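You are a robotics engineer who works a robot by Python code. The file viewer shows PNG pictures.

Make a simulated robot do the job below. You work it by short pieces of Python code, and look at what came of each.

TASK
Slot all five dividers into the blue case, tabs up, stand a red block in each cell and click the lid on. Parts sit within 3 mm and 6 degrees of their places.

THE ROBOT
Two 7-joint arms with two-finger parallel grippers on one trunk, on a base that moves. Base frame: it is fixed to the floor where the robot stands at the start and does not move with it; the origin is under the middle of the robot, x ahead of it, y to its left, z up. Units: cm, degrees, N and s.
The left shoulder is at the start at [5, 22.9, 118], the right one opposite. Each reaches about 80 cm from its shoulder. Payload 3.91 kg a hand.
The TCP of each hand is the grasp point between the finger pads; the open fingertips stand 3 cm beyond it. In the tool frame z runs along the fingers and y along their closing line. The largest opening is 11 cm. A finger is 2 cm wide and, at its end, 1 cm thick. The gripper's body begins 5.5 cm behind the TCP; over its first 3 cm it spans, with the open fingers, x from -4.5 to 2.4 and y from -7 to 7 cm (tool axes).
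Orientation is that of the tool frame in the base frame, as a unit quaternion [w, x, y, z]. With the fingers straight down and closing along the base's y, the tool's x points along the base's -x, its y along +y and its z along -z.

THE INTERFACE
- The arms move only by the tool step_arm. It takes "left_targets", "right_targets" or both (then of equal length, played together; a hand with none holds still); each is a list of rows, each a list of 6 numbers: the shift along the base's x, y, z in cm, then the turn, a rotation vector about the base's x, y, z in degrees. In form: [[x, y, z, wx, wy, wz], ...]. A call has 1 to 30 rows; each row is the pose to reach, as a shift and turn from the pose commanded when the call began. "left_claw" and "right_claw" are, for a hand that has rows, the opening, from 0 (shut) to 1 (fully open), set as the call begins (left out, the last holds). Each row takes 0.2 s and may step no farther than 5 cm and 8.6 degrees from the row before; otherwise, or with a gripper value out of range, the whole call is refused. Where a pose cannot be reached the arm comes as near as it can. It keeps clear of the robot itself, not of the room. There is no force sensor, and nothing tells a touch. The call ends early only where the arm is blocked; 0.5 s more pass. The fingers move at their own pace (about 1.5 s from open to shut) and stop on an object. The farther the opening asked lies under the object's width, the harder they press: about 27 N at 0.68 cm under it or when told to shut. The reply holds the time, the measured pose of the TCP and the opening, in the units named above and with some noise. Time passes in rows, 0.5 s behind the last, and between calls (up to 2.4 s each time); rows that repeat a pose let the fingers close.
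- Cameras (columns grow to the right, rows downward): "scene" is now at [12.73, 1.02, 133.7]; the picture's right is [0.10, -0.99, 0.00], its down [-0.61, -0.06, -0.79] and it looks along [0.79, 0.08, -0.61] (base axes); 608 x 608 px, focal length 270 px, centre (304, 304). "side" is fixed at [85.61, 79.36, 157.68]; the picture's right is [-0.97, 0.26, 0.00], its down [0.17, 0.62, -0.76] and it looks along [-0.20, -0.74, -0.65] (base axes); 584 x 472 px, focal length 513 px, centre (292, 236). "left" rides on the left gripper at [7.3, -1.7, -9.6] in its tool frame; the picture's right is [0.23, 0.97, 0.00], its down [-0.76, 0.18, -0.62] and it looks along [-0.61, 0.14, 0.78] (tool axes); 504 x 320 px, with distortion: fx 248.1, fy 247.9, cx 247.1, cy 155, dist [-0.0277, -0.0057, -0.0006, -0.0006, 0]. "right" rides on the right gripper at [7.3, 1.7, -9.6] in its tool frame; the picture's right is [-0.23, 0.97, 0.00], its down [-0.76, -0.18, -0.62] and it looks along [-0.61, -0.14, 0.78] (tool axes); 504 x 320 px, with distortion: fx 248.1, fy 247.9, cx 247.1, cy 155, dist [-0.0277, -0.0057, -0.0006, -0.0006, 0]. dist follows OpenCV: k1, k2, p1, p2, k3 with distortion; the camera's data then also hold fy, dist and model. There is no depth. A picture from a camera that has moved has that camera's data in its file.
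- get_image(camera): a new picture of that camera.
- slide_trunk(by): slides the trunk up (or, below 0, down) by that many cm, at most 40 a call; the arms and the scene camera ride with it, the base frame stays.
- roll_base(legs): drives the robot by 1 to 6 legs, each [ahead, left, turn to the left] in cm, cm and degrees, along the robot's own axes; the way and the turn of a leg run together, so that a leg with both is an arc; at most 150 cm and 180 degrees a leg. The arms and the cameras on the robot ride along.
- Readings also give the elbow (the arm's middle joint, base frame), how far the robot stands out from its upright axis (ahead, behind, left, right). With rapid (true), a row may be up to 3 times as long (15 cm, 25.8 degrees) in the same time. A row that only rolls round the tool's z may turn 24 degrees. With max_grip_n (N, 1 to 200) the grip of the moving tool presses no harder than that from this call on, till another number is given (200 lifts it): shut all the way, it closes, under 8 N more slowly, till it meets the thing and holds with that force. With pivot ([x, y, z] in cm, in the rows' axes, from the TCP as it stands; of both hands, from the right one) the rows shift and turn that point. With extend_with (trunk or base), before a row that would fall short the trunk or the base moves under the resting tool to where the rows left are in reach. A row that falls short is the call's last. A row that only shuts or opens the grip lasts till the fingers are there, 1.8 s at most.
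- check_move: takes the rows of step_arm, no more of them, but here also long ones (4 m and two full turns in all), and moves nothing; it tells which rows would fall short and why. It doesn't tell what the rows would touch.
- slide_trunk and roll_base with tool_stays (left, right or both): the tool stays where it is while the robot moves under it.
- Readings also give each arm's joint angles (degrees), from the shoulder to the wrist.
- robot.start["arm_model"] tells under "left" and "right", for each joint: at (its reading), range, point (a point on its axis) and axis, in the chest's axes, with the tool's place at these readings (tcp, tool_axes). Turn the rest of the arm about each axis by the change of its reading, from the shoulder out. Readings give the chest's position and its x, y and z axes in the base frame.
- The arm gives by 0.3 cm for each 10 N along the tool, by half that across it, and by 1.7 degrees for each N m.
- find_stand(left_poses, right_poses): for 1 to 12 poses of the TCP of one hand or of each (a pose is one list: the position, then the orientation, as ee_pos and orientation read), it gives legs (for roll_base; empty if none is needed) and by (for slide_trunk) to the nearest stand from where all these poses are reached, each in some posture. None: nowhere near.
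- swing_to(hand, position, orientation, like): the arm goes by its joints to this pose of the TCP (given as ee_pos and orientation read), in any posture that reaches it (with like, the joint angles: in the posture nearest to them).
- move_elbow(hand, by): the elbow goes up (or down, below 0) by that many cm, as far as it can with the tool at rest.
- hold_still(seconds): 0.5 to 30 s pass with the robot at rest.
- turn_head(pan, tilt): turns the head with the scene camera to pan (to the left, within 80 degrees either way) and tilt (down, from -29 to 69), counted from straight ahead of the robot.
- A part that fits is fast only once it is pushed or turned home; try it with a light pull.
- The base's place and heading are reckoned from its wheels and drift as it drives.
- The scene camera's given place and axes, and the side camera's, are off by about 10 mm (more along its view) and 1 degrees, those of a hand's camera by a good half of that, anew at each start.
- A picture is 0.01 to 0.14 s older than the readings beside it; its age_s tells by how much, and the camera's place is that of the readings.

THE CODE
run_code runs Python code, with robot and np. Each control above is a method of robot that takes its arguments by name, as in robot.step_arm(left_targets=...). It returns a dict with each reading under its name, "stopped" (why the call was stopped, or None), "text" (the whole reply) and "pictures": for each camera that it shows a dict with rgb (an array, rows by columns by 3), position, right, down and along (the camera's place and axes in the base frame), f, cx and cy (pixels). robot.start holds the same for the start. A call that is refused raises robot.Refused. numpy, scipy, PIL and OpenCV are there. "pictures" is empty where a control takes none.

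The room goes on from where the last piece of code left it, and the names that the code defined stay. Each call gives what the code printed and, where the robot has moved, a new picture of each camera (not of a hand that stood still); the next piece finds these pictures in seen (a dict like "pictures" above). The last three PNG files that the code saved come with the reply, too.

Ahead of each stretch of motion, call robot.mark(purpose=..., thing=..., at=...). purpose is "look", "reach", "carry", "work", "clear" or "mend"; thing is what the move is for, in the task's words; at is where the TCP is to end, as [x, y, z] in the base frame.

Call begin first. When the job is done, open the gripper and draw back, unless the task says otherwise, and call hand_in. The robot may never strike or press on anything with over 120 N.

Request:
begin()

```text
The code runs in /workdir/runs/start0.
time_s: 0.0
left_ee_pos: [32.19, 14.43, 116.8]
left_orientation: [-0.001, 0.001, 1.0, 0.0]
left_finger_gap: 10.98
left_joint angles: [119.4, 44.3, -85.4, 120.9, 121.4, -99.9, 80.2]
left_elbow: [25.54, 43.39, 129.8]
right_ee_pos: [39.76, -12.77, 118.91]
right_orientation: [0.0, 0.001, 1.0, 0.001]
right_finger_gap: 10.99
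right_joint angles: [109.8, 35.2, -77.4, 102.8, -67.8, 108.9, -106.7]
right_elbow: [29.69, -39.17, 127.59]
trunk travel left (down, up): [-40.0, 10.3]
robot x, y, heading: [-0.1, 0.06, -0.0]
stands out: [44.2, 29.5, 49.2, 45.6]
chest position: [0.09, -0.08, 117.97]
chest axes: [[1.0, 0.0, 0.0], [0.0, 1.0, 0.0], [0.0, 0.0, 1.0]]
head pan, tilt: [6.0, 37.6]
at 0 s; pictures: scene, right, left, side
```

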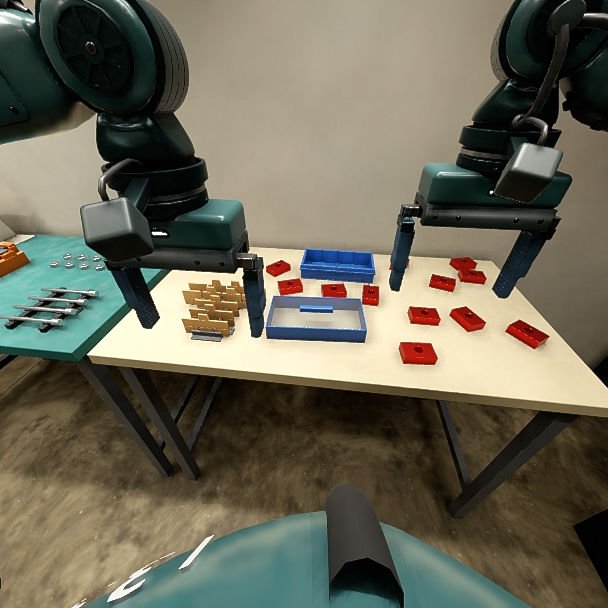

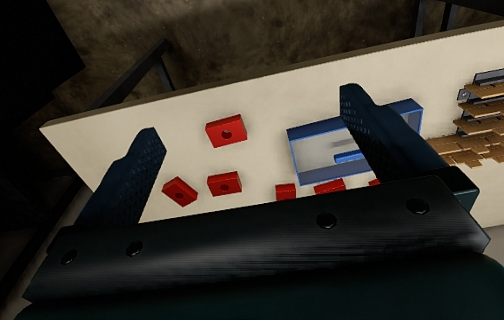

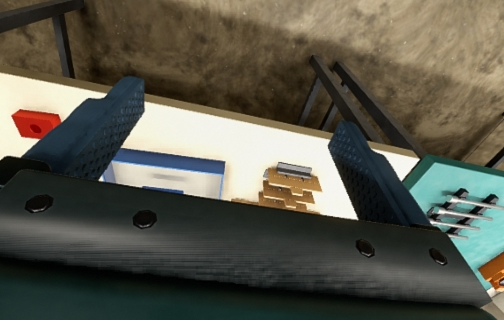

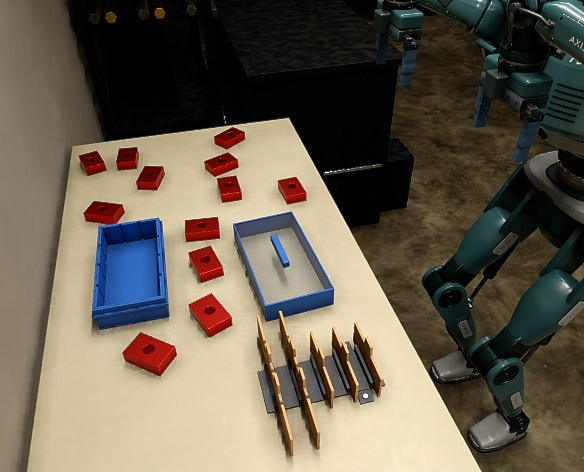

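```python
from PIL import Image
import cv2
print(robot.start.keys())
P=robot.start['pictures']
for k,v in P.items():
    print(k,{a:(b if a!='rgb' else b.shape) for a,b in v.items()})
def crop(img,box,s,name):
    im=Image.fromarray(img).crop(box); im=im.resize((int(im.width*s),int(im.height*s)),Image.LANCZOS); im.save(name)
crop(P['side']['rgb'],(60,190,400,472),4,'a.png')
crop(P['scene']['rgb'],(160,230,400,360),6,'b.png')
print(robot.start['arm_model'])
print(robot.start['text'])
```

```text
dict_keys(['stopped', 'text', 'time_s', 'left_ee_pos', 'left_orientation', 'left_finger_gap', 'left_joint angles', 'left_elbow', 'right_ee_pos', 'right_orientation', 'right_finger_gap', 'right_joint angles', 'right_elbow', 'trunk travel left (down, up)', 'robot x, y, heading', 'stands out', 'chest position', 'chest axes', 'head pan, tilt', 'pictures', 'arm_model'])
scene {'position': array([ 12.73,   1.02, 133.7 ]), 'right': array([ 0.1039, -0.9946,  0.    ]), 'down': array([-0.6065, -0.0634, -0.7925]), 'along': array([ 0.7882,  0.0824, -0.6098]), 'f': 269.5, 'cx': 304.0, 'cy': 304.0, 'age_s': 0.034, 'rgb': (608, 608, 3)}
right {'position': array([ 32.29, -11.08, 128.34]), 'right': array([2.279e-01, 9.737e-01, 2.000e-04]), 'down': array([ 0.7622, -0.1785,  0.6222]), 'along': array([ 0.6058, -0.1417, -0.7828]), 'f': 248.1, 'cx': 247.1, 'cy': 155.0, 'fy': 247.9, 'dist': array([-0.0277, -0.0057, -0.0006, -0.0006,  0.    ]), 'model': 'radial', 'age_s': 0.043, 'rgb': (320, 504, 3)}
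left {'position': array([ 24.74,  12.73, 126.41]), 'right': array([-0.2276,  0.9737,  0.0011]), 'down': array([0.7614, 0.1772, 0.6235]), 'along': array([ 0.607 ,  0.1427, -0.7818]), 'f': 248.1, 'cx': 247.1, 'cy': 155.0, 'fy': 247.9, 'dist': array([-0.0277, -0.0057, -0.0006, -0.0006,  0.    ]), 'model': 'radial', 'age_s': 0.022, 'rgb': (320, 504, 3)}
side {'position': array([ 85.61,  79.36, 157.68]), 'right': array([-0.9651,  0.2619,  0.    ]), 'down': array([ 0.1692,  0.6234, -0.7634]), 'along': array([-0.1999, -0.7368, -0.6459]), 'f': 513.2, 'cx': 292.0, 'cy': 236.0, 'age_s': 0.07, 'rgb': (472, 584, 3)}
{'left': {'at': [119.37, 44.28, -85.45, 120.85, 121.35, -99.93, 80.23], 'range': [[-66.0, 170.0], [-23.0, 147.0], [-147.0, 147.0], [2.0, 144.0], [-164.0, 164.0], [-115.0, 115.0], [-172.0, 172.0]], 'point': [[5.0, 16.46, 0.0], [5.0, 22.9, 0.0], [10.8, 29.39, 3.27], [25.48, 43.11, 11.71], [28.74, 34.26, 14.39], [32.15, 14.46, 17.9], [32.15, 14.46, 12.4]], 'axis': [[0.0, -1.0, 0.0], [-0.4905, 0.0, 0.8714], [-0.624, -0.6981, -0.3512], [0.5372, -0.0568, -0.8415], [-0.1673, 0.9707, -0.1723], [-0.9855, -0.1697, 0.0006], [0.0006, 0.0, 1.0]], 'slides': [False, False, False, False, False, False, False], 'tcp': [32.14, 14.46, -1.1], 'tool_axes': [[-1.0, -0.0001, 0.0006], [-0.0001, 1.0, 0.0], [-0.0006, 0.0, -1.0]]}, 'right': {'at': [109.82, 35.23, -77.37, 102.82, -67.77, 108.9, -106.73], 'range': [[-66.0, 170.0], [-23.0, 147.0], [-147.0, 147.0], [2.0, 144.0], [-164.0, 164.0], [-115.0, 115.0], [-172.0, 172.0]], 'point': [[5.0, -16.46, 0.0], [5.0, -22.9, 0.0], [12.15, -28.26, 2.58], [29.73, -39.19, 9.38], [34.06, -31.27, 13.22], [39.64, -12.8, 19.85], [39.65, -12.8, 14.35]], 'axis': [[0.0, -1.0, 0.0], [0.339, 0.0, -0.9408], [0.7685, -0.5769, 0.2769], [-0.4495, -0.1787, 0.8752], [0.2736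, 0.9052, 0.3253], [-0.9572, 0.2894, -0.0003], [0.0007, 0.0013, -1.0]], 'slides': [False, False, False, False, False, False, False], 'tcp': [39.66, -12.78, 0.85], 'tool_axes': [[-1.0, 0.0016, -0.0007], [0.0015, 1.0, 0.0013], [0.0007, 0.0013, -1.0]]}}
time_s: 0.0
left_ee_pos: [32.19, 14.43, 116.8]
left_orientation: [-0.001, 0.001, 1.0, 0.0]
left_finger_gap: 10.98
left_joint angles: [119.4, 44.3, -85.4, 120.9, 121.4, -99.9, 80.2]
left_elbow: [25.54, 43.39, 129.8]
right_ee_pos: [39.76, -12.77, 118.91]
right_orientation: [0.0, 0.001, 1.0, 0.001]
right_finger_gap: 10.99
right_joint angles: [109.8, 35.2, -77.4, 102.8, -67.8, 108.9, -106.7]
right_elbow: [29.69, -39.17, 127.59]
trunk travel left (down, up): [-40.0, 10.3]
robot x, y, heading: [-0.1, 0.06, -0.0]
stands out: [44.2, 29.5, 49.2, 45.6]
chest position: [0.09, -0.08, 117.97]
chest axes: [[1.0, 0.0, 0.0], [0.0, 1.0, 0.0], [0.0, 0.0, 1.0]]
head pan, tilt: [6.0, 37.6]
at 0 s; pictures: a.png, b.png
```

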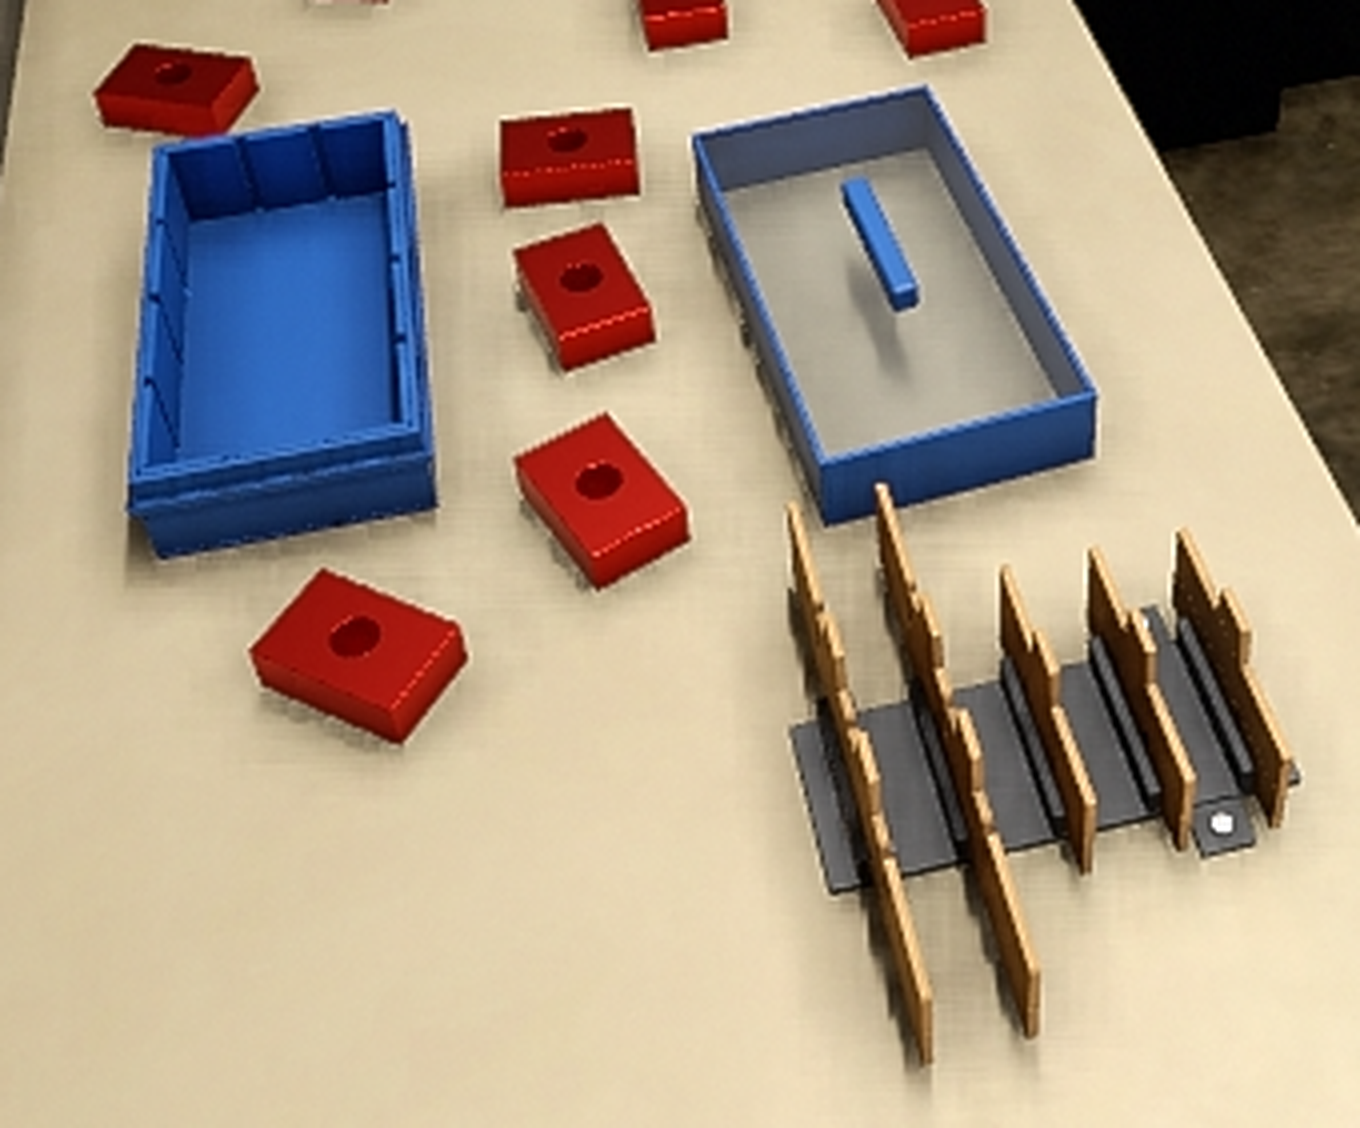

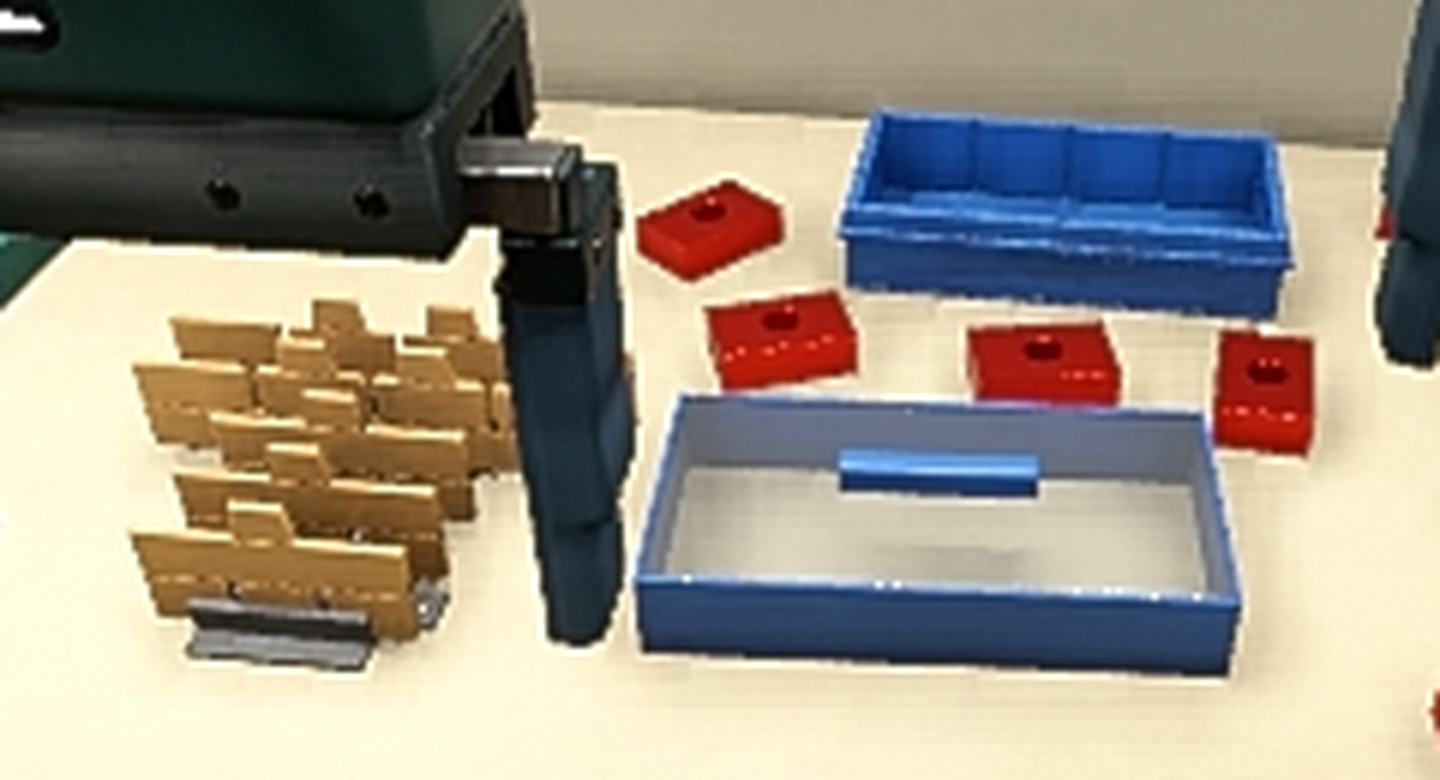

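```python
def ray(c,u,v):
    if 'dist' in c:
        K=np.array([[c['f'],0,c['cx']],[0,c['fy'],c['cy']],[0,0,1]])
        x,y=cv2.undistortPoints(np.array([[[u,v]]],float),K,np.array(c['dist']))[0,0]
    else:
        x,y=(u-c['cx'])/c['f'],(v-c['cy'])/c['f']
    d=np.array(c['along'])+x*np.array(c['right'])+y*np.array(c['down'])
    return np.array(c['position'],float),d/np.linalg.norm(d)
def proj(c,p):
    p=np.atleast_2d(np.array(p,float))-np.array(c['position'])
    z=p@np.array(c['along']);x=p@np.array(c['right'])/z;y=p@np.array(c['down'])/z
    if 'dist' in c:
        k1,k2,p1,p2,k3=c['dist'];r2=x*x+y*y;f=1+k1*r2+k2*r2*r2+k3*r2**3
        x,y=x*f+2*p1*x*y+p2*(r2+2*x*x),y*f+p1*(r2+2*y*y)+2*p2*x*y
        return np.stack([c['cx']+c['f']*x,c['cy']+c['fy']*y],1)
    return np.stack([c['cx']+c['f']*x,c['cy']+c['f']*y],1)
def onz(c,u,v,z):
    o,d=ray(c,u,v);return o+d*(z-o[2])/d[2]
def tri(*obs):
    A=np.zeros((3,3));b=np.zeros(3);R=[]
    for c,u,v in obs:
        o,d=ray(c,u,v);M=np.eye(3)-np.outer(d,d);A+=M;b+=M@o;R.append((o,M))
    p=np.linalg.solve(A,b)
    return p,[round(float(np.linalg.norm(M@(p-o))),2) for o,M in R]
np.set_printoptions(precision=2,suppress=True,linewidth=150)
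S,D=P['scene'],P['side']
sa=lambda x,y:(D,60+x/4,190+y/4)
sb=lambda x,y:(S,160+x/6,230+y/6)
pts={'lid top near left':(sa(1095,393),sb(637,578)),'lid top near right':(sa(927,88),sb(1241,602)),'lid top far left':(sa(824,462),sb(680,396)),'lid top far right':(sa(695,134),sb(1207,412)),
'lid bot near left':(sa(1093,459),sb(641,652)),
'case top far left':(sa(133,470),sb(876,110)),'case top far right':(sa(155,147),sb(1278,136)),'case top near left':(sa(418,428),sb(848,205)),'case top near right':(sa(394,112),sb(1287,232)),'case bot near left':(sa(436,507),sb(848,286)),
'blkA':(sa(355,637),sb(708,208)),'blkB':(sa(598,480),sb(780,320)),'blkC':(sa(581,277),sb(1042,348)),'blkD':(sa(566,139),sb(1266,371)),
'short1 top left':(sa(1286,752),sb(132,535)),'short1 top right':(sa(1182,530),sb(405,548)),'long1 top left':(sa(1035,968),sb(134,366)),'long2 top left':(sa(928,995),sb(171,319))}
for k,v in pts.items(): print(k,*tri(*v))
crop(P['side']['rgb'],(60,110,330,260),5,'a.png')
crop(P['scene']['rgb'],(380,240,580,380),6,'b.png')
crop(P['right']['rgb'],(130,60,504,230),4,'c.png')
```

```text
lid top near left [60.81 16.01 88.16] [0.67, 0.67]
lid top near right [62.09 -8.87 88.06] [0.58, 0.58]
lid top far left [73.97 16.73 87.95] [0.61, 0.61]
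lid top far right [75.28 -8.36 87.95] [0.57, 0.57]
lid bot near left [60.79 16.24 83.84] [0.7, 0.7]
case top far left [103.92  10.07  88.84] [0.41, 0.41]
case top far right [103.48 -14.33  88.41] [0.57, 0.57]
case top near left [91.52 10.58 88.86] [0.63, 0.63]
case top near right [ 90.88 -13.47  88.92] [0.64, 0.64]
case bot near left [91.57 10.65 83.51] [0.66, 0.66]
blkA [95.39 19.41 85.99] [0.67, 0.67]
blkB [83.96 13.37 86.03] [0.58, 0.58]
blkC [82.76 -0.61 86.04] [0.53, 0.53]
blkD [ 81.96 -12.07  86.02] [0.46, 0.46]
short1 top left [60.31 37.39 89.16] [0.63, 0.63]
short1 top right [60.34 25.69 89.28] [0.79, 0.79]
long1 top left [72.42 43.22 88.93] [0.68, 0.68]
long2 top left [76.4  43.19 89.  ] [0.72, 0.72]
at 0 s; pictures: a.png, b.png, c.png
```

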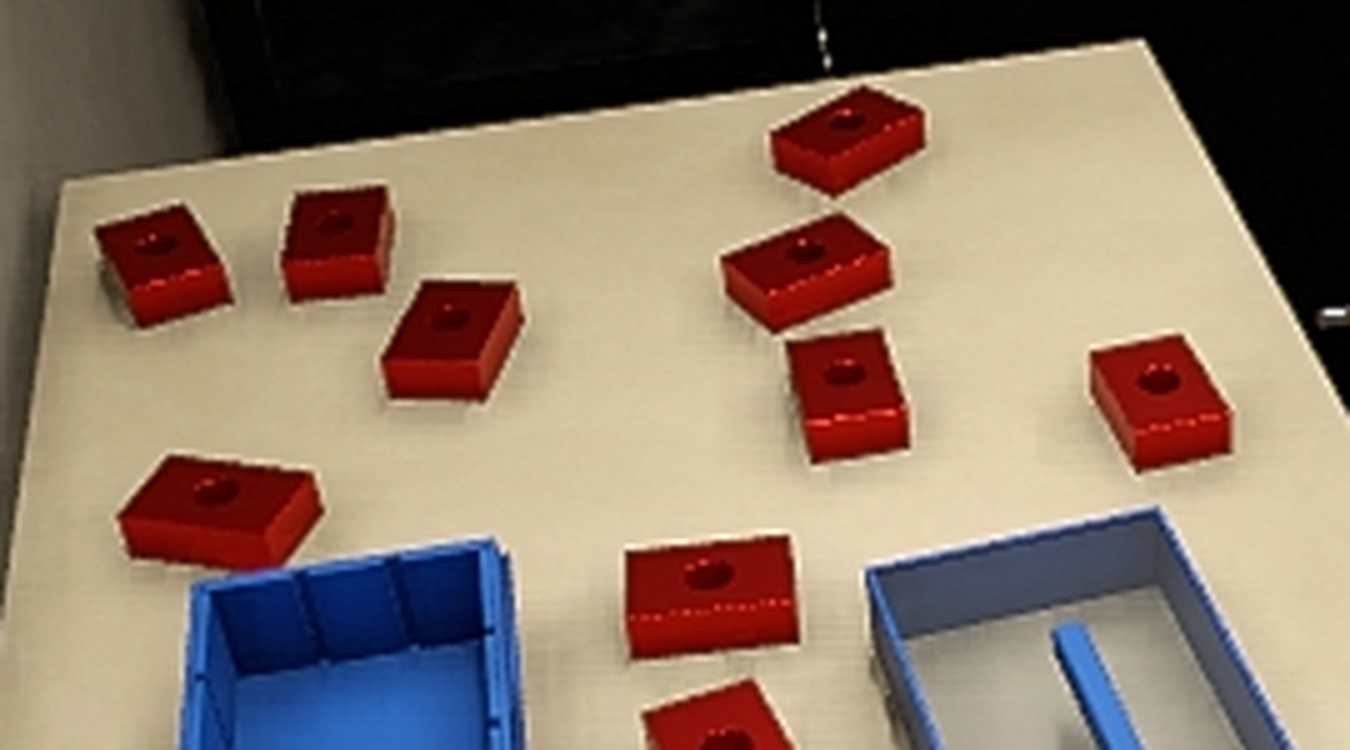

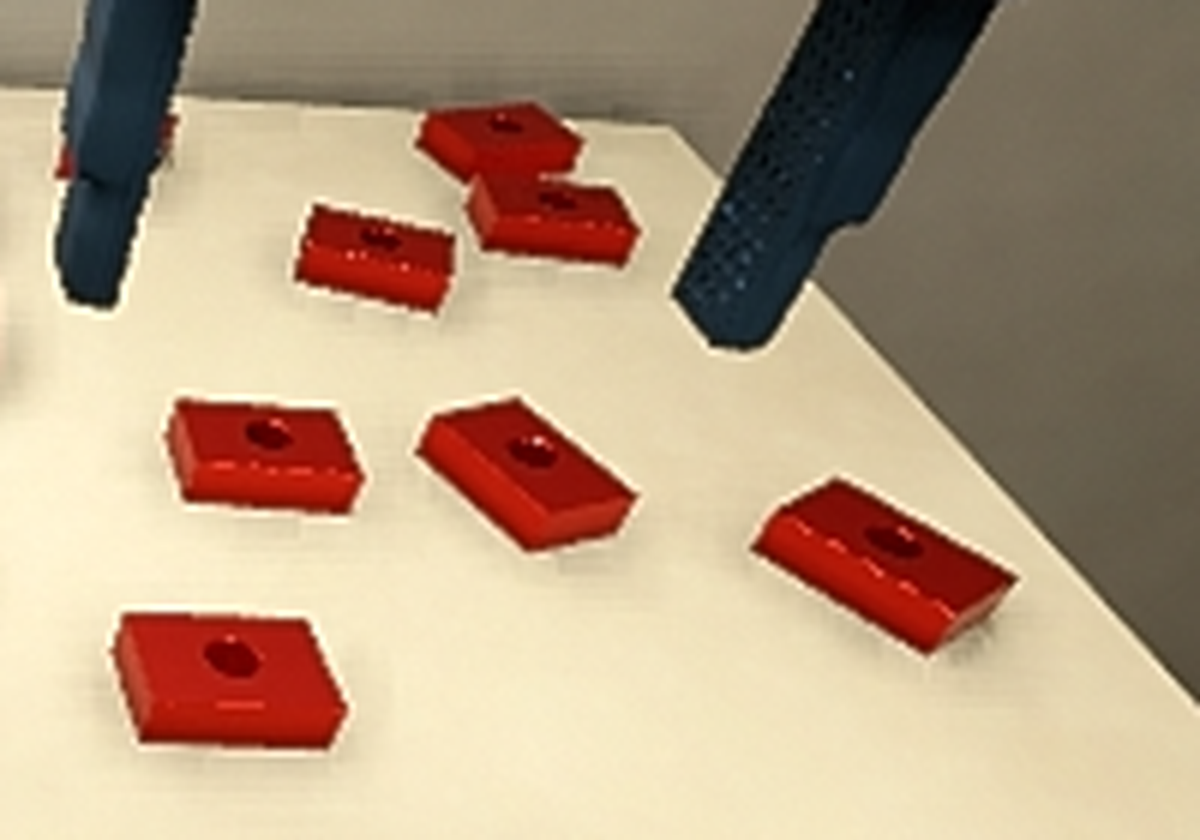

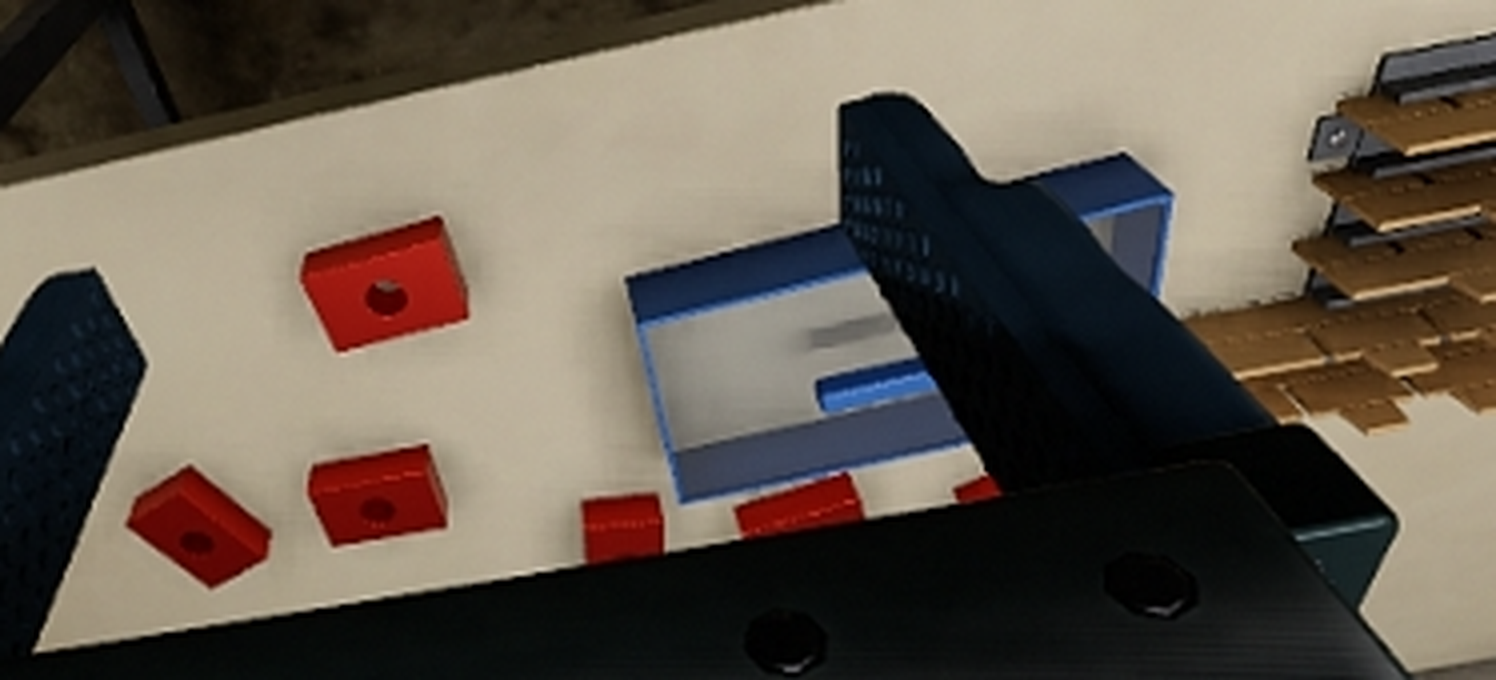

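```python
zt=83.6
for uv in [(88,355),(607,415),(250,373),(400,392)]: print('table front',onz(S,*uv,zt))
for uv in [(289,118),(476,470),(72,146),(30,470)]: print('table side cam',onz(D,*uv,zt))
print('block corners')
for xy in [(324,570),(459,622),(389,708),(251,651)]: print(onz(*sa(*xy),86.0))
for xy in [(516,459),(607,413),(686,504),(594,556)]: print(onz(*sa(*xy),86.0))
q=[0,0,1,0]
print(robot.find_stand(left_poses=[[99,-2,93]+q,[76,31,93]+q]))
print(robot.find_stand(right_poses=[[99,-2,93]+q]))
crop(P['side']['rgb'],(380,0,584,472),3,'a.png')
```

```text
table front [51.65 58.23 83.6 ]
table front [ 47.79 -55.81  83.6 ]
table front [50.46 17.38 83.6 ]
table front [ 48.91 -15.86  83.6 ]
table side cam [ 48.89 -59.5   83.6 ]
table side cam [50.67 52.63 83.6 ]
table side cam [112.25 -59.3   83.6 ]
table side cam [113.18  35.67  83.6 ]
block corners
[96.13 16.11 86.  ]
[90.63 20.55 86.  ]
[93.85 24.25 86.  ]
[99.33 19.77 86.  ]
[87.19 11.73 86.  ]
[82.66  9.92 86.  ]
[80.01 16.53 86.  ]
[84.49 18.45 86.  ]
{'stopped': None, 'text': 'legs: [[30.0, -15.0, 0.0], [0.0, 0.0, -30.0]]\nby: 0.0', 'legs': [[30.0, -15.0, 0.0], [0.0, 0.0, -30.0]], 'by': 0.0, 'pictures': {}}
{'stopped': None, 'text': 'legs: [[30.0, 0.0, 0.0], [0.0, 0.0, 90.0]]\nby: 0.0', 'legs': [[30.0, 0.0, 0.0], [0.0, 0.0, 90.0]], 'by': 0.0, 'pictures': {}}
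at 0 s; pictures: scene, side, a.png
```

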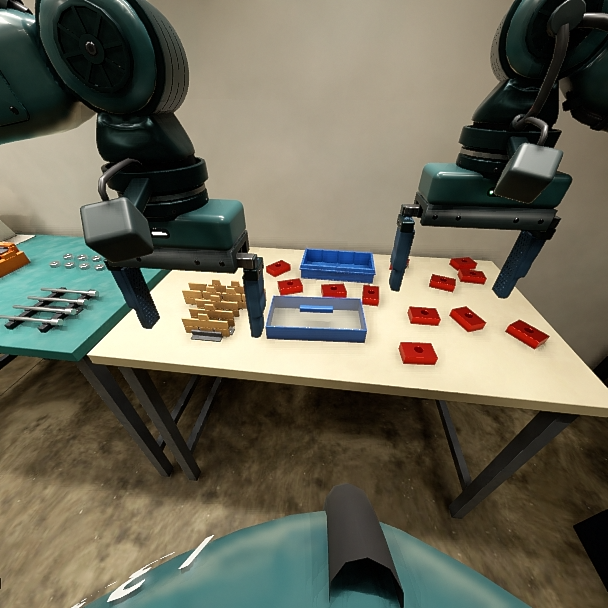

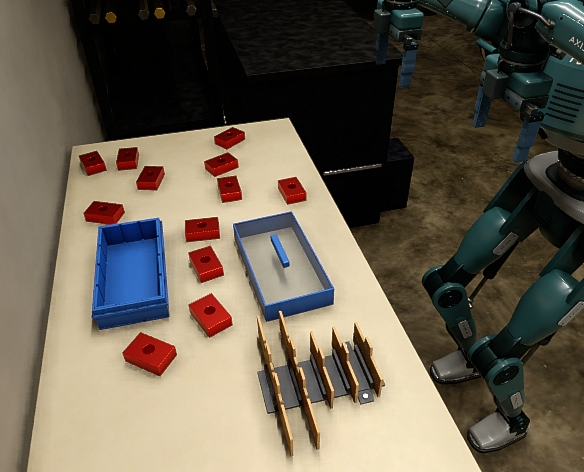

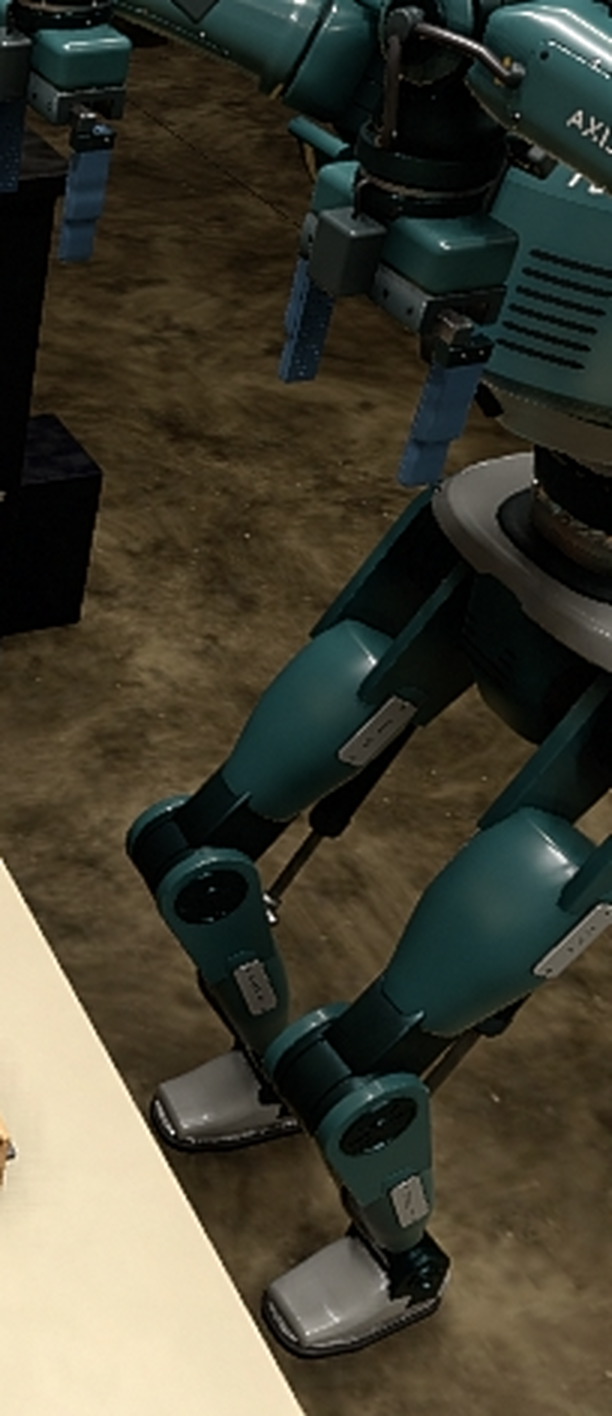

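```python
def ony(c,u,v,y):
    o,d=ray(c,u,v);return o+d*(y-o[1])/d[1]
sc=lambda x,y:(D,380+x/3,y/3)
for n,xy,y in [('pelvis front',(433,505),0),('torso front low',(478,400),0),('handle',(290,125),0),('rknee',(128,840),-11),('lknee',(268,1055),11),('rthigh',(290,660),-11),('lthigh',(450,870),11),('rtoe',(152,1110),-11),('ltoe',(263,1310),11),('rhip',(425,490),-11),('pelvis side',(610,660),16)]:
    print(n,ony(*sc(*xy),y))
from scipy.spatial.transform import Rotation as Rot
from scipy.optimize import least_squares
AM=robot.start['arm_model']
def fk(h,q,full=False):
    m=AM[h];R=np.eye(3);t=np.zeros(3);pts=[]
    for i in range(7):
        a=np.array(m['axis'][i]);a=a/np.linalg.norm(a);p=np.array(m['point'][i])
        pts.append(R@p+t)
        Ri=Rot.from_rotvec(a*np.radians(q[i]-m['at'][i])).as_matrix()
        t=R@(p-Ri@p)+t;R=R@Ri
    T=R@np.array(m['tcp'])+t;O=R@np.array(m['tool_axes']).T
    return (T,O,pts) if full else (T,O)
print(fk('left',AM['left']['at']))
for h in ['left','right']:
    print(h,fk(h,[0,0,0,0,0,0,0],True))
```

```text
pelvis front [10.93  0.   95.9 ]
torso front low [ 10.18   0.   104.45]
handle [ 30.4    0.   125.45]
rknee [ 22.44 -11.    53.45]
lknee [18.68 11.   47.13]
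rthigh [ 10.2  -11.    72.77]
lthigh [ 7.31 11.   67.38]
rtoe [ 10.83 -11.     5.92]
ltoe [ 6.96 11.   -2.36]
rhip [  1.9  -11.    89.03]
pelvis side [ 7.08 16.   92.8 ]
(array([32.14, 14.46, -1.1 ]), array([[-1., -0., -0.],
       [-0.,  1.,  0.],
       [ 0.,  0., -1.]]))
left (array([  5.  ,  22.89, -79.99]), array([[-1., -0.,  0.],
       [-0.,  1., -0.],
       [-0., -0., -1.]]), [array([ 5.  , 16.46,  0.  ]), array([ 5. , 22.9,  0. ]), array([ 5.01, 22.9 , -9.3 ]), array([  7.01,  22.89, -31.  ]), array([  5.01,  22.89, -40.6 ]), array([  5.  ,  22.89, -60.99]), array([  5.  ,  22.89, -66.49])])
right (array([  5.  , -22.89, -80.  ]), array([[-1., -0., -0.],
       [ 0.,  1., -0.],
       [ 0., -0., -1.]]), [array([  5.  , -16.46,   0.  ]), array([  5. , -22.9,   0. ]), array([  5.  , -22.89,  -9.3 ]), array([  6.99, -22.9 , -31.  ]), array([  4.99, -22.9 , -40.6 ]), array([  4.99, -22.9 , -61.  ]), array([  5.  , -22.89, -66.5 ])])
at 0 s; pictures: none, as the robot has not moved
```

```python
s2=lambda x,y:(D,60+x/5,110+y/5)
tops={'A':[sa(*p) for p in [(324,570),(459,622),(389,708),(251,651)]],
'B':[sa(*p) for p in [(516,459),(607,413),(686,504),(594,556)]],
'C':[sa(*p) for p in [(516,252),(603,224),(652,305),(559,338)]],
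'D':[sa(*p) for p in [(501,121),(632,108),(637,160),(502,175)]],
'E':[s2(*p) for p in [(170,455),(316,470),(270,533),(119,516)]],
'F':[s2(*p) for p in [(422,281),(518,281),(484,362),(383,361)]],
'G':[s2(*p) for p in [(96,230),(185,204),(226,266),(133,291)]],
'H':[s2(*p) for p in [(297,191),(387,186),(379,256),(283,260)]],
'I':[s2(*p) for p in [(786,341),(882,329),(906,408),(808,420)]],
'J':[s2(*p) for p in [(721,259),(840,212),(891,249),(771,296)]],
'K':[s2(*p) for p in [(770,132),(866,86),(924,110),(830,160)]],
'L':[s2(*p) for p in [(1090,352),(1183,335),(1232,415),(1136,433)]]}
BL0={}
for k,v in tops.items():
    c=np.array([onz(*o,86.0) for o in v])[:,:2]
    e1=(c[1]-c[0]+c[2]-c[3])/2;e2=(c[2]-c[1]+c[3]-c[0])/2
    if np.linalg.norm(e1)<np.linalg.norm(e2): e1,e2=e2,e1
    a=np.degrees(np.arctan2(e1[1],e1[0]))%180;a2=(np.degrees(np.arctan2(e2[1],e2[0]))+90)%180
    BL0[k]=(c.mean(0),a)
    print(k,c.mean(0),round(a,1),round(a2,1),np.linalg.norm(e1).round(2),np.linalg.norm(e2).round(2))
Rr,Ll=P['right'],P['left']
for uv in [(40,127),(130,106),(340,60),(480,30)]: print('r',onz(Rr,*uv,zt))
for uv in [(0,72),(200,111),(300,132),(418,158)]: print('l',onz(Ll,*uv,zt))
crop(P['left']['rgb'],(0,40,504,260),3,'a.png')
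crop(P['right']['rgb'],(0,0,504,220),3,'b.png')
crop(P['side']['rgb'],(245,300,395,465),8,'c.png')
```

```text
A [94.99 20.17] 140.9 138.9 7.07 4.88
B [83.59 14.16] 111.8 112.5 7.17 4.88
C [82.5  0.2] 101.6 102.7 7.03 4.89
D [ 81.7  -11.23] 174.5 174.5 7.31 4.73
E [102.79 -23.24] 155.2 153.9 7.3 4.82
F [ 91.55 -35.1 ] 72.5 74.3 7.34 4.98
G [105.95 -46.2 ] 107.2 106.9 7.19 4.75
H [ 96.94 -46.3 ] 84.0 80.2 7.14 4.86
I [ 73.22 -25.23] 89.4 87.3 7.02 4.77
J [ 73.3  -36.69] 23.4 24.6 7.38 4.72
K [ 68.79 -49.93] 33.2 35.4 7.32 4.67
L [ 58.54 -20.43] 93.5 92.7 7.24 4.85
r [ 49.23 -60.93  83.6 ]
r [ 49.36 -39.15  83.6 ]
r [49.67  1.83 83.6 ]
r [49.55 25.55 83.6 ]
l [ 49.49 -27.    83.6 ]
l [49.43  9.19 83.6 ]
l [49.61 29.77 83.6 ]
l [50.06 58.5  83.6 ]
at 0 s; pictures: a.png, b.png, c.png
```

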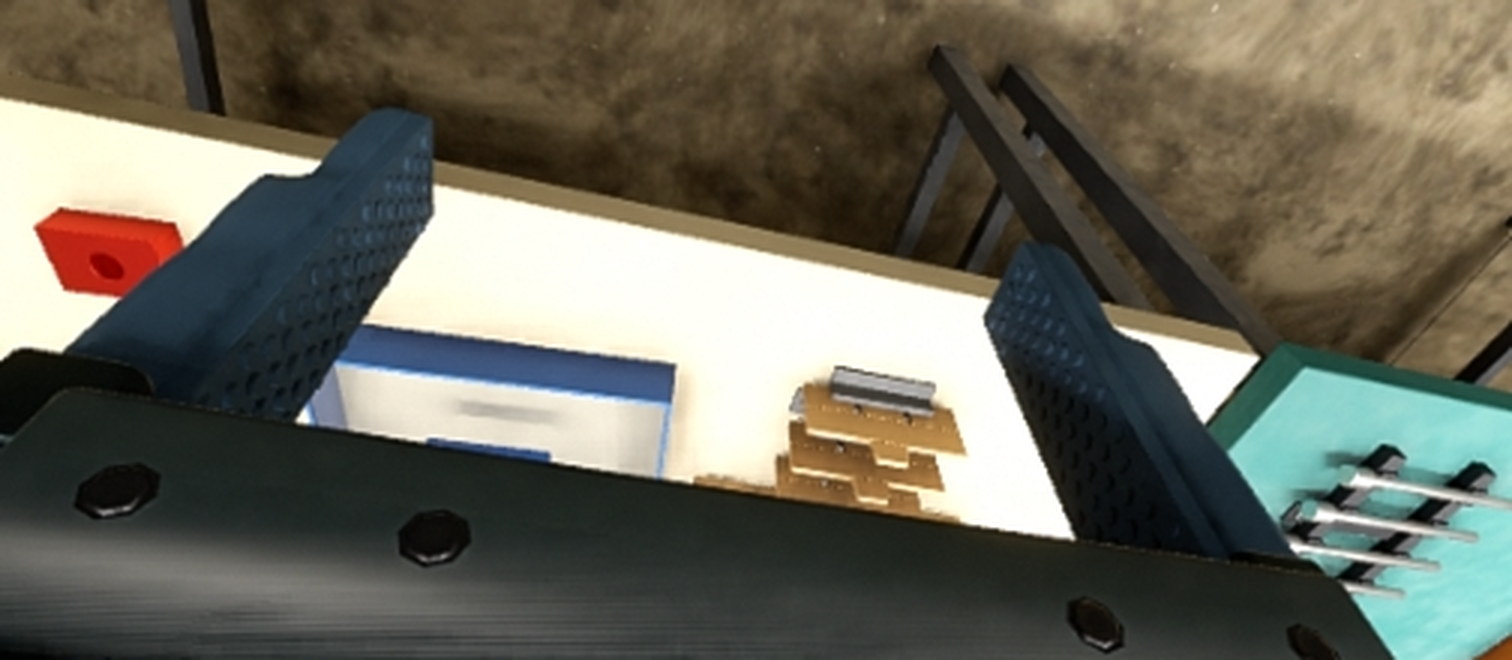

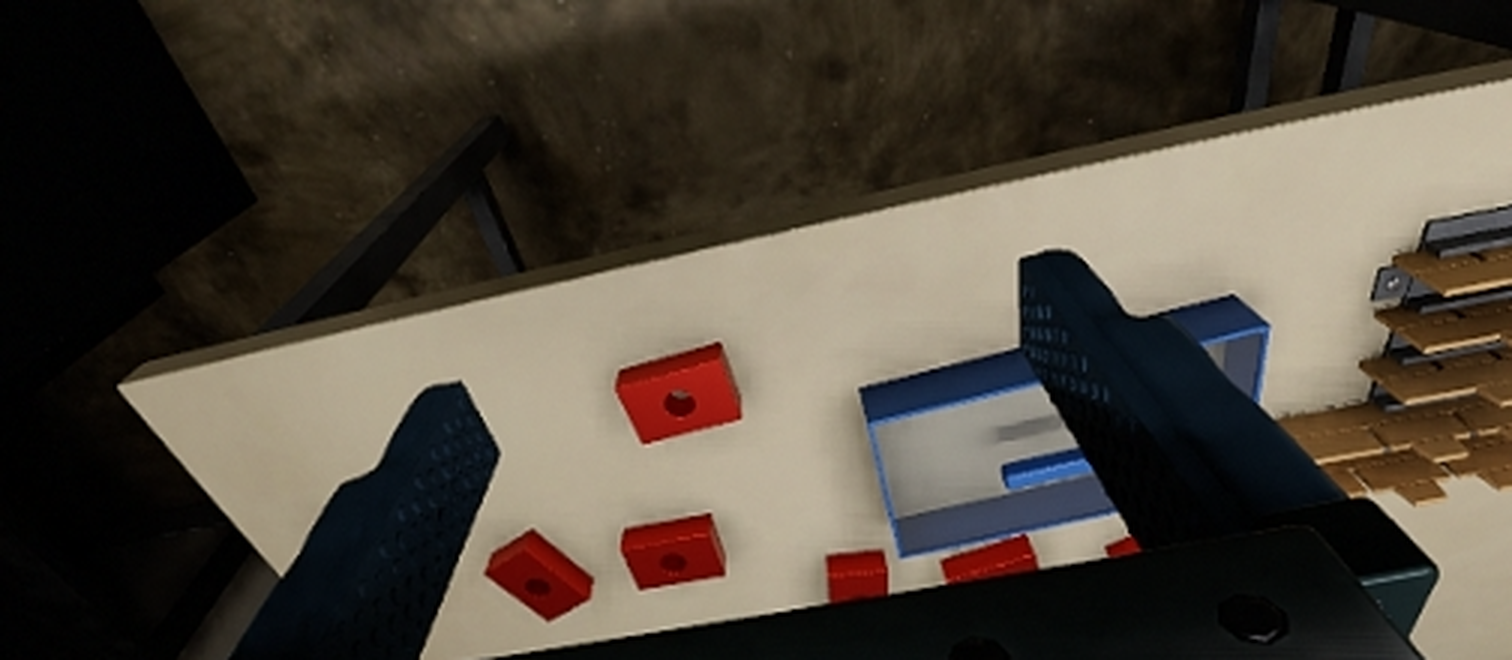

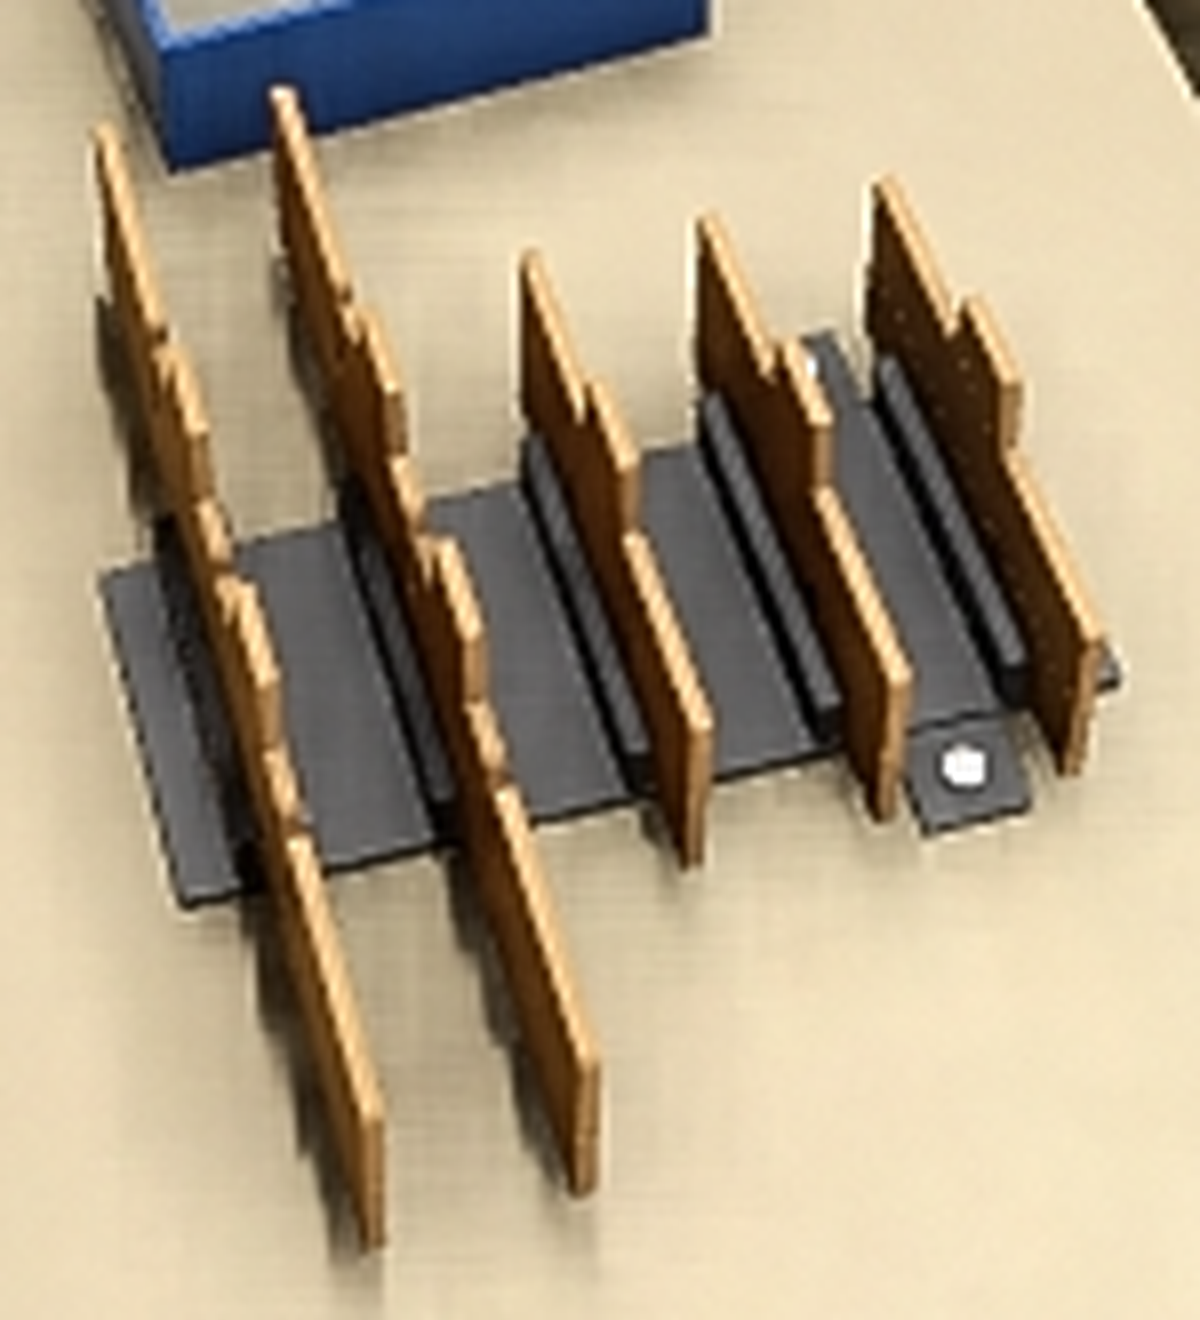

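```python
Dm={k:(np.array(v)*[1,-1,1] if k in('position','right','down','along') else v) for k,v in D.items()}
for n,r,l in [('toe',(152,1110),(263,1310)),('knee',(128,840),(268,1055)),('knee hub',(210,898),(378,1128)),('thigh top',(355,620),(535,810)),('plate low inner',(312,635),(478,828)),('thigh label',(378,735),(585,935))]:
    a=sc(*r);b=sc(*l)
    print(n,*tri((Dm,a[1],a[2]),b))
def ik(h,p,Rm,base,cz,seeds=None,n=12):
    Rb=Rot.from_euler('z',base[2],degrees=True).as_matrix()
    pc=Rb.T@(np.array(p)-[base[0],base[1],cz]);Rc=Rb.T@Rm
    rg=np.array(AM[h]['range']);mid=rg.mean(1);half=(rg[:,1]-rg[:,0])/2
    def f(q,w):
        T,O=fk(h,q)
        return np.r_[T-pc,Rot.from_matrix(O@Rc.T).as_rotvec()*30,w*((q-mid)/half)**3]
    out=[];rs=np.random.RandomState(0)
    for s in (seeds if seeds is not None else [AM[h]['at']]+[rs.uniform(rg[:,0],rg[:,1]) for _ in range(n)]):
        r=least_squares(f,np.clip(s,rg[:,0]+.1,rg[:,1]-.1),bounds=(rg[:,0],rg[:,1]),args=(0.1,),max_nfev=60)
        e=np.linalg.norm(f(r.x,0))
        out.append((round(e,2),r.x.round(0)))
    return out
def toolR(z,y):
    z=np.array(z,float);z/=np.linalg.norm(z);y=np.array(y,float);y-=z*(y@z);y/=np.linalg.norm(y)
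    return np.stack([np.cross(y,z),y,z],1)
import time
t=time.time()
for y in [(1,0,0),(-1,0,0)]:
    print('closing',y,'cam side',toolR((0,0,-1),y)[:,0])
    for p in [(99.4,-2,89),(76.4,31.5,89),(72.4,31.5,97)]:
        print(p,ik('left',p,toolR((0,0,-1),y),(37,-15,0),112,n=2))
print(time.time()-t)
```

```text
toe [ 9.23 13.04  2.46] [0.09, 0.09]
knee [20.87 13.27 50.81] [0.03, 0.03]
knee hub [ 7.71 15.   37.32] [0.39, 0.39]
thigh top [ 3.29 12.59 74.62] [0.06, 0.06]
plate low inner [ 7.72 12.38 73.8 ] [0.28, 0.28]
thigh label [-5.89 14.15 58.29] [0.85, 0.85]
closing (1, 0, 0) cam side [-0.  1.  0.]
(99.4, -2, 89) [(np.float64(0.0), array([ 86.,  11., -89.,  42.,  87., -87., -59.])), (np.float64(0.0), array([ 89.,  11., -97.,  42., -85.,  84., 121.])), (np.float64(0.0), array([ 89.,  11., -97.,  42., -86.,  84., 121.]))]
(76.4, 31.5, 89) [(np.float64(0.0), array([ 67.,  83., -73., 101.,  87., -86., -73.])), (np.float64(0.0), array([ 68.,  83., -73., 101., -93.,  85., 107.])), (np.float64(0.0), array([ 70.,  84., -75., 101., -93.,  85., 107.]))]
(72.4, 31.5, 97) [(np.float64(0.0), array([ 17.,  94., -13., 109.,  95., -93., -72.])), (np.float64(0.0), array([  0., 114., -11., 109., -70.,  72., 103.])), (np.float64(0.01), array([ 11.,  98.,  -9., 109., -82.,  89., 108.]))]
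closing (-1, 0, 0) cam side [-0. -1. -0.]
(99.4, -2, 89) [(np.float64(0.0), array([ 85.,  11., -88.,  42.,  87., -87., 121.])), (np.float64(0.0), array([ 88.,  11., -97.,  42., -86.,  84., -59.])), (np.float64(0.0), array([ 88.,  11., -97.,  42., -86.,  84., -59.]))]
(76.4, 31.5, 89) [(np.float64(0.0), array([ 67.,  83., -72., 101.,  87., -86., 107.])), (np.float64(0.0), array([ 52.,  83., -56., 101., -95.,  88., -73.])), (np.float64(0.0), array([-30., 114.,   6., 101., 108., -61., 104.]))]
(72.4, 31.5, 97) [(np.float64(0.0), array([ 18.,  94., -13., 109.,  95., -93., 108.])), (np.float64(0.0), array([  1., 113., -11., 109., -71.,  74., -76.])), (np.float64(12.91), array([-22., 147., -39., 125.,  47.,   5., 172.]))]
4.457921504974365
at 0 s; pictures: none, as the robot has not moved
```

```python
LOG=[]   # pictures with readings
def q2R(q): return Rot.from_quat([q[1],q[2],q[3],q[0]]).as_matrix()
def R2q(Rm):
    x,y,z,w=Rot.from_matrix(Rm).as_quat();return [w,x,y,z]
def rec(r,tag=''):
    global last
    last=r
    for k,c in r['pictures'].items():
        e=dict(cam=k,c=c,tag=tag,t=r.get('time_s'),base=r.get('robot x, y, heading'))
        if k in('left','right') and k+'_ee_pos' in r:
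            e['p']=np.array(r[k+'_ee_pos']);e['R']=q2R(r[k+'_orientation']);e['gap']=r[k+'_finger_gap']
        LOG.append(e)
    return r
rec(robot.start,'start')
robot.mark(purpose='reach',thing='long divider',at=[68.7,0.4,116.8])
r=rec(robot.roll_base(legs=[[36.6,-14,0]]),'stand1')
print(r['text']);print(r['pictures'].keys())
g=robot.get_image(camera='left');print(g.keys(),g['text'])
```

```text
time_s: 2.5
left_ee_pos: [68.27, 0.92, 116.9]
left_orientation: [0.001, -0.003, 1.0, 0.001]
left_finger_gap: 10.98
left_joint angles: [119.4, 44.3, -85.4, 120.8, 121.4, -99.9, 80.2]
left_elbow: [61.57, 29.5, 129.43]
right_ee_pos: [75.89, -26.29, 118.87]
right_orientation: [0.001, -0.003, 1.0, 0.001]
right_finger_gap: 10.99
right_joint angles: [109.8, 35.2, -77.4, 102.8, -67.8, 108.9, -106.7]
right_elbow: [66.36, -52.9, 127.23]
trunk travel left (down, up): [-40.0, 10.3]
robot x, y, heading: [36.23, -13.48, 0.3]
stands out: [44.1, 29.5, 49.2, 45.6]
chest position: [36.14, -13.7, 117.94]
chest axes: [[1.0, 0.006, 0.0008], [-0.006, 1.0, -0.0001], [-0.0008, 0.0001, 1.0]]
head pan, tilt: [6.0, 37.6]
dict_keys([])
dict_keys(['stopped', 'text', 'taken', 'pictures']) taken
at 3 s; pictures: scene, right, left, side
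```

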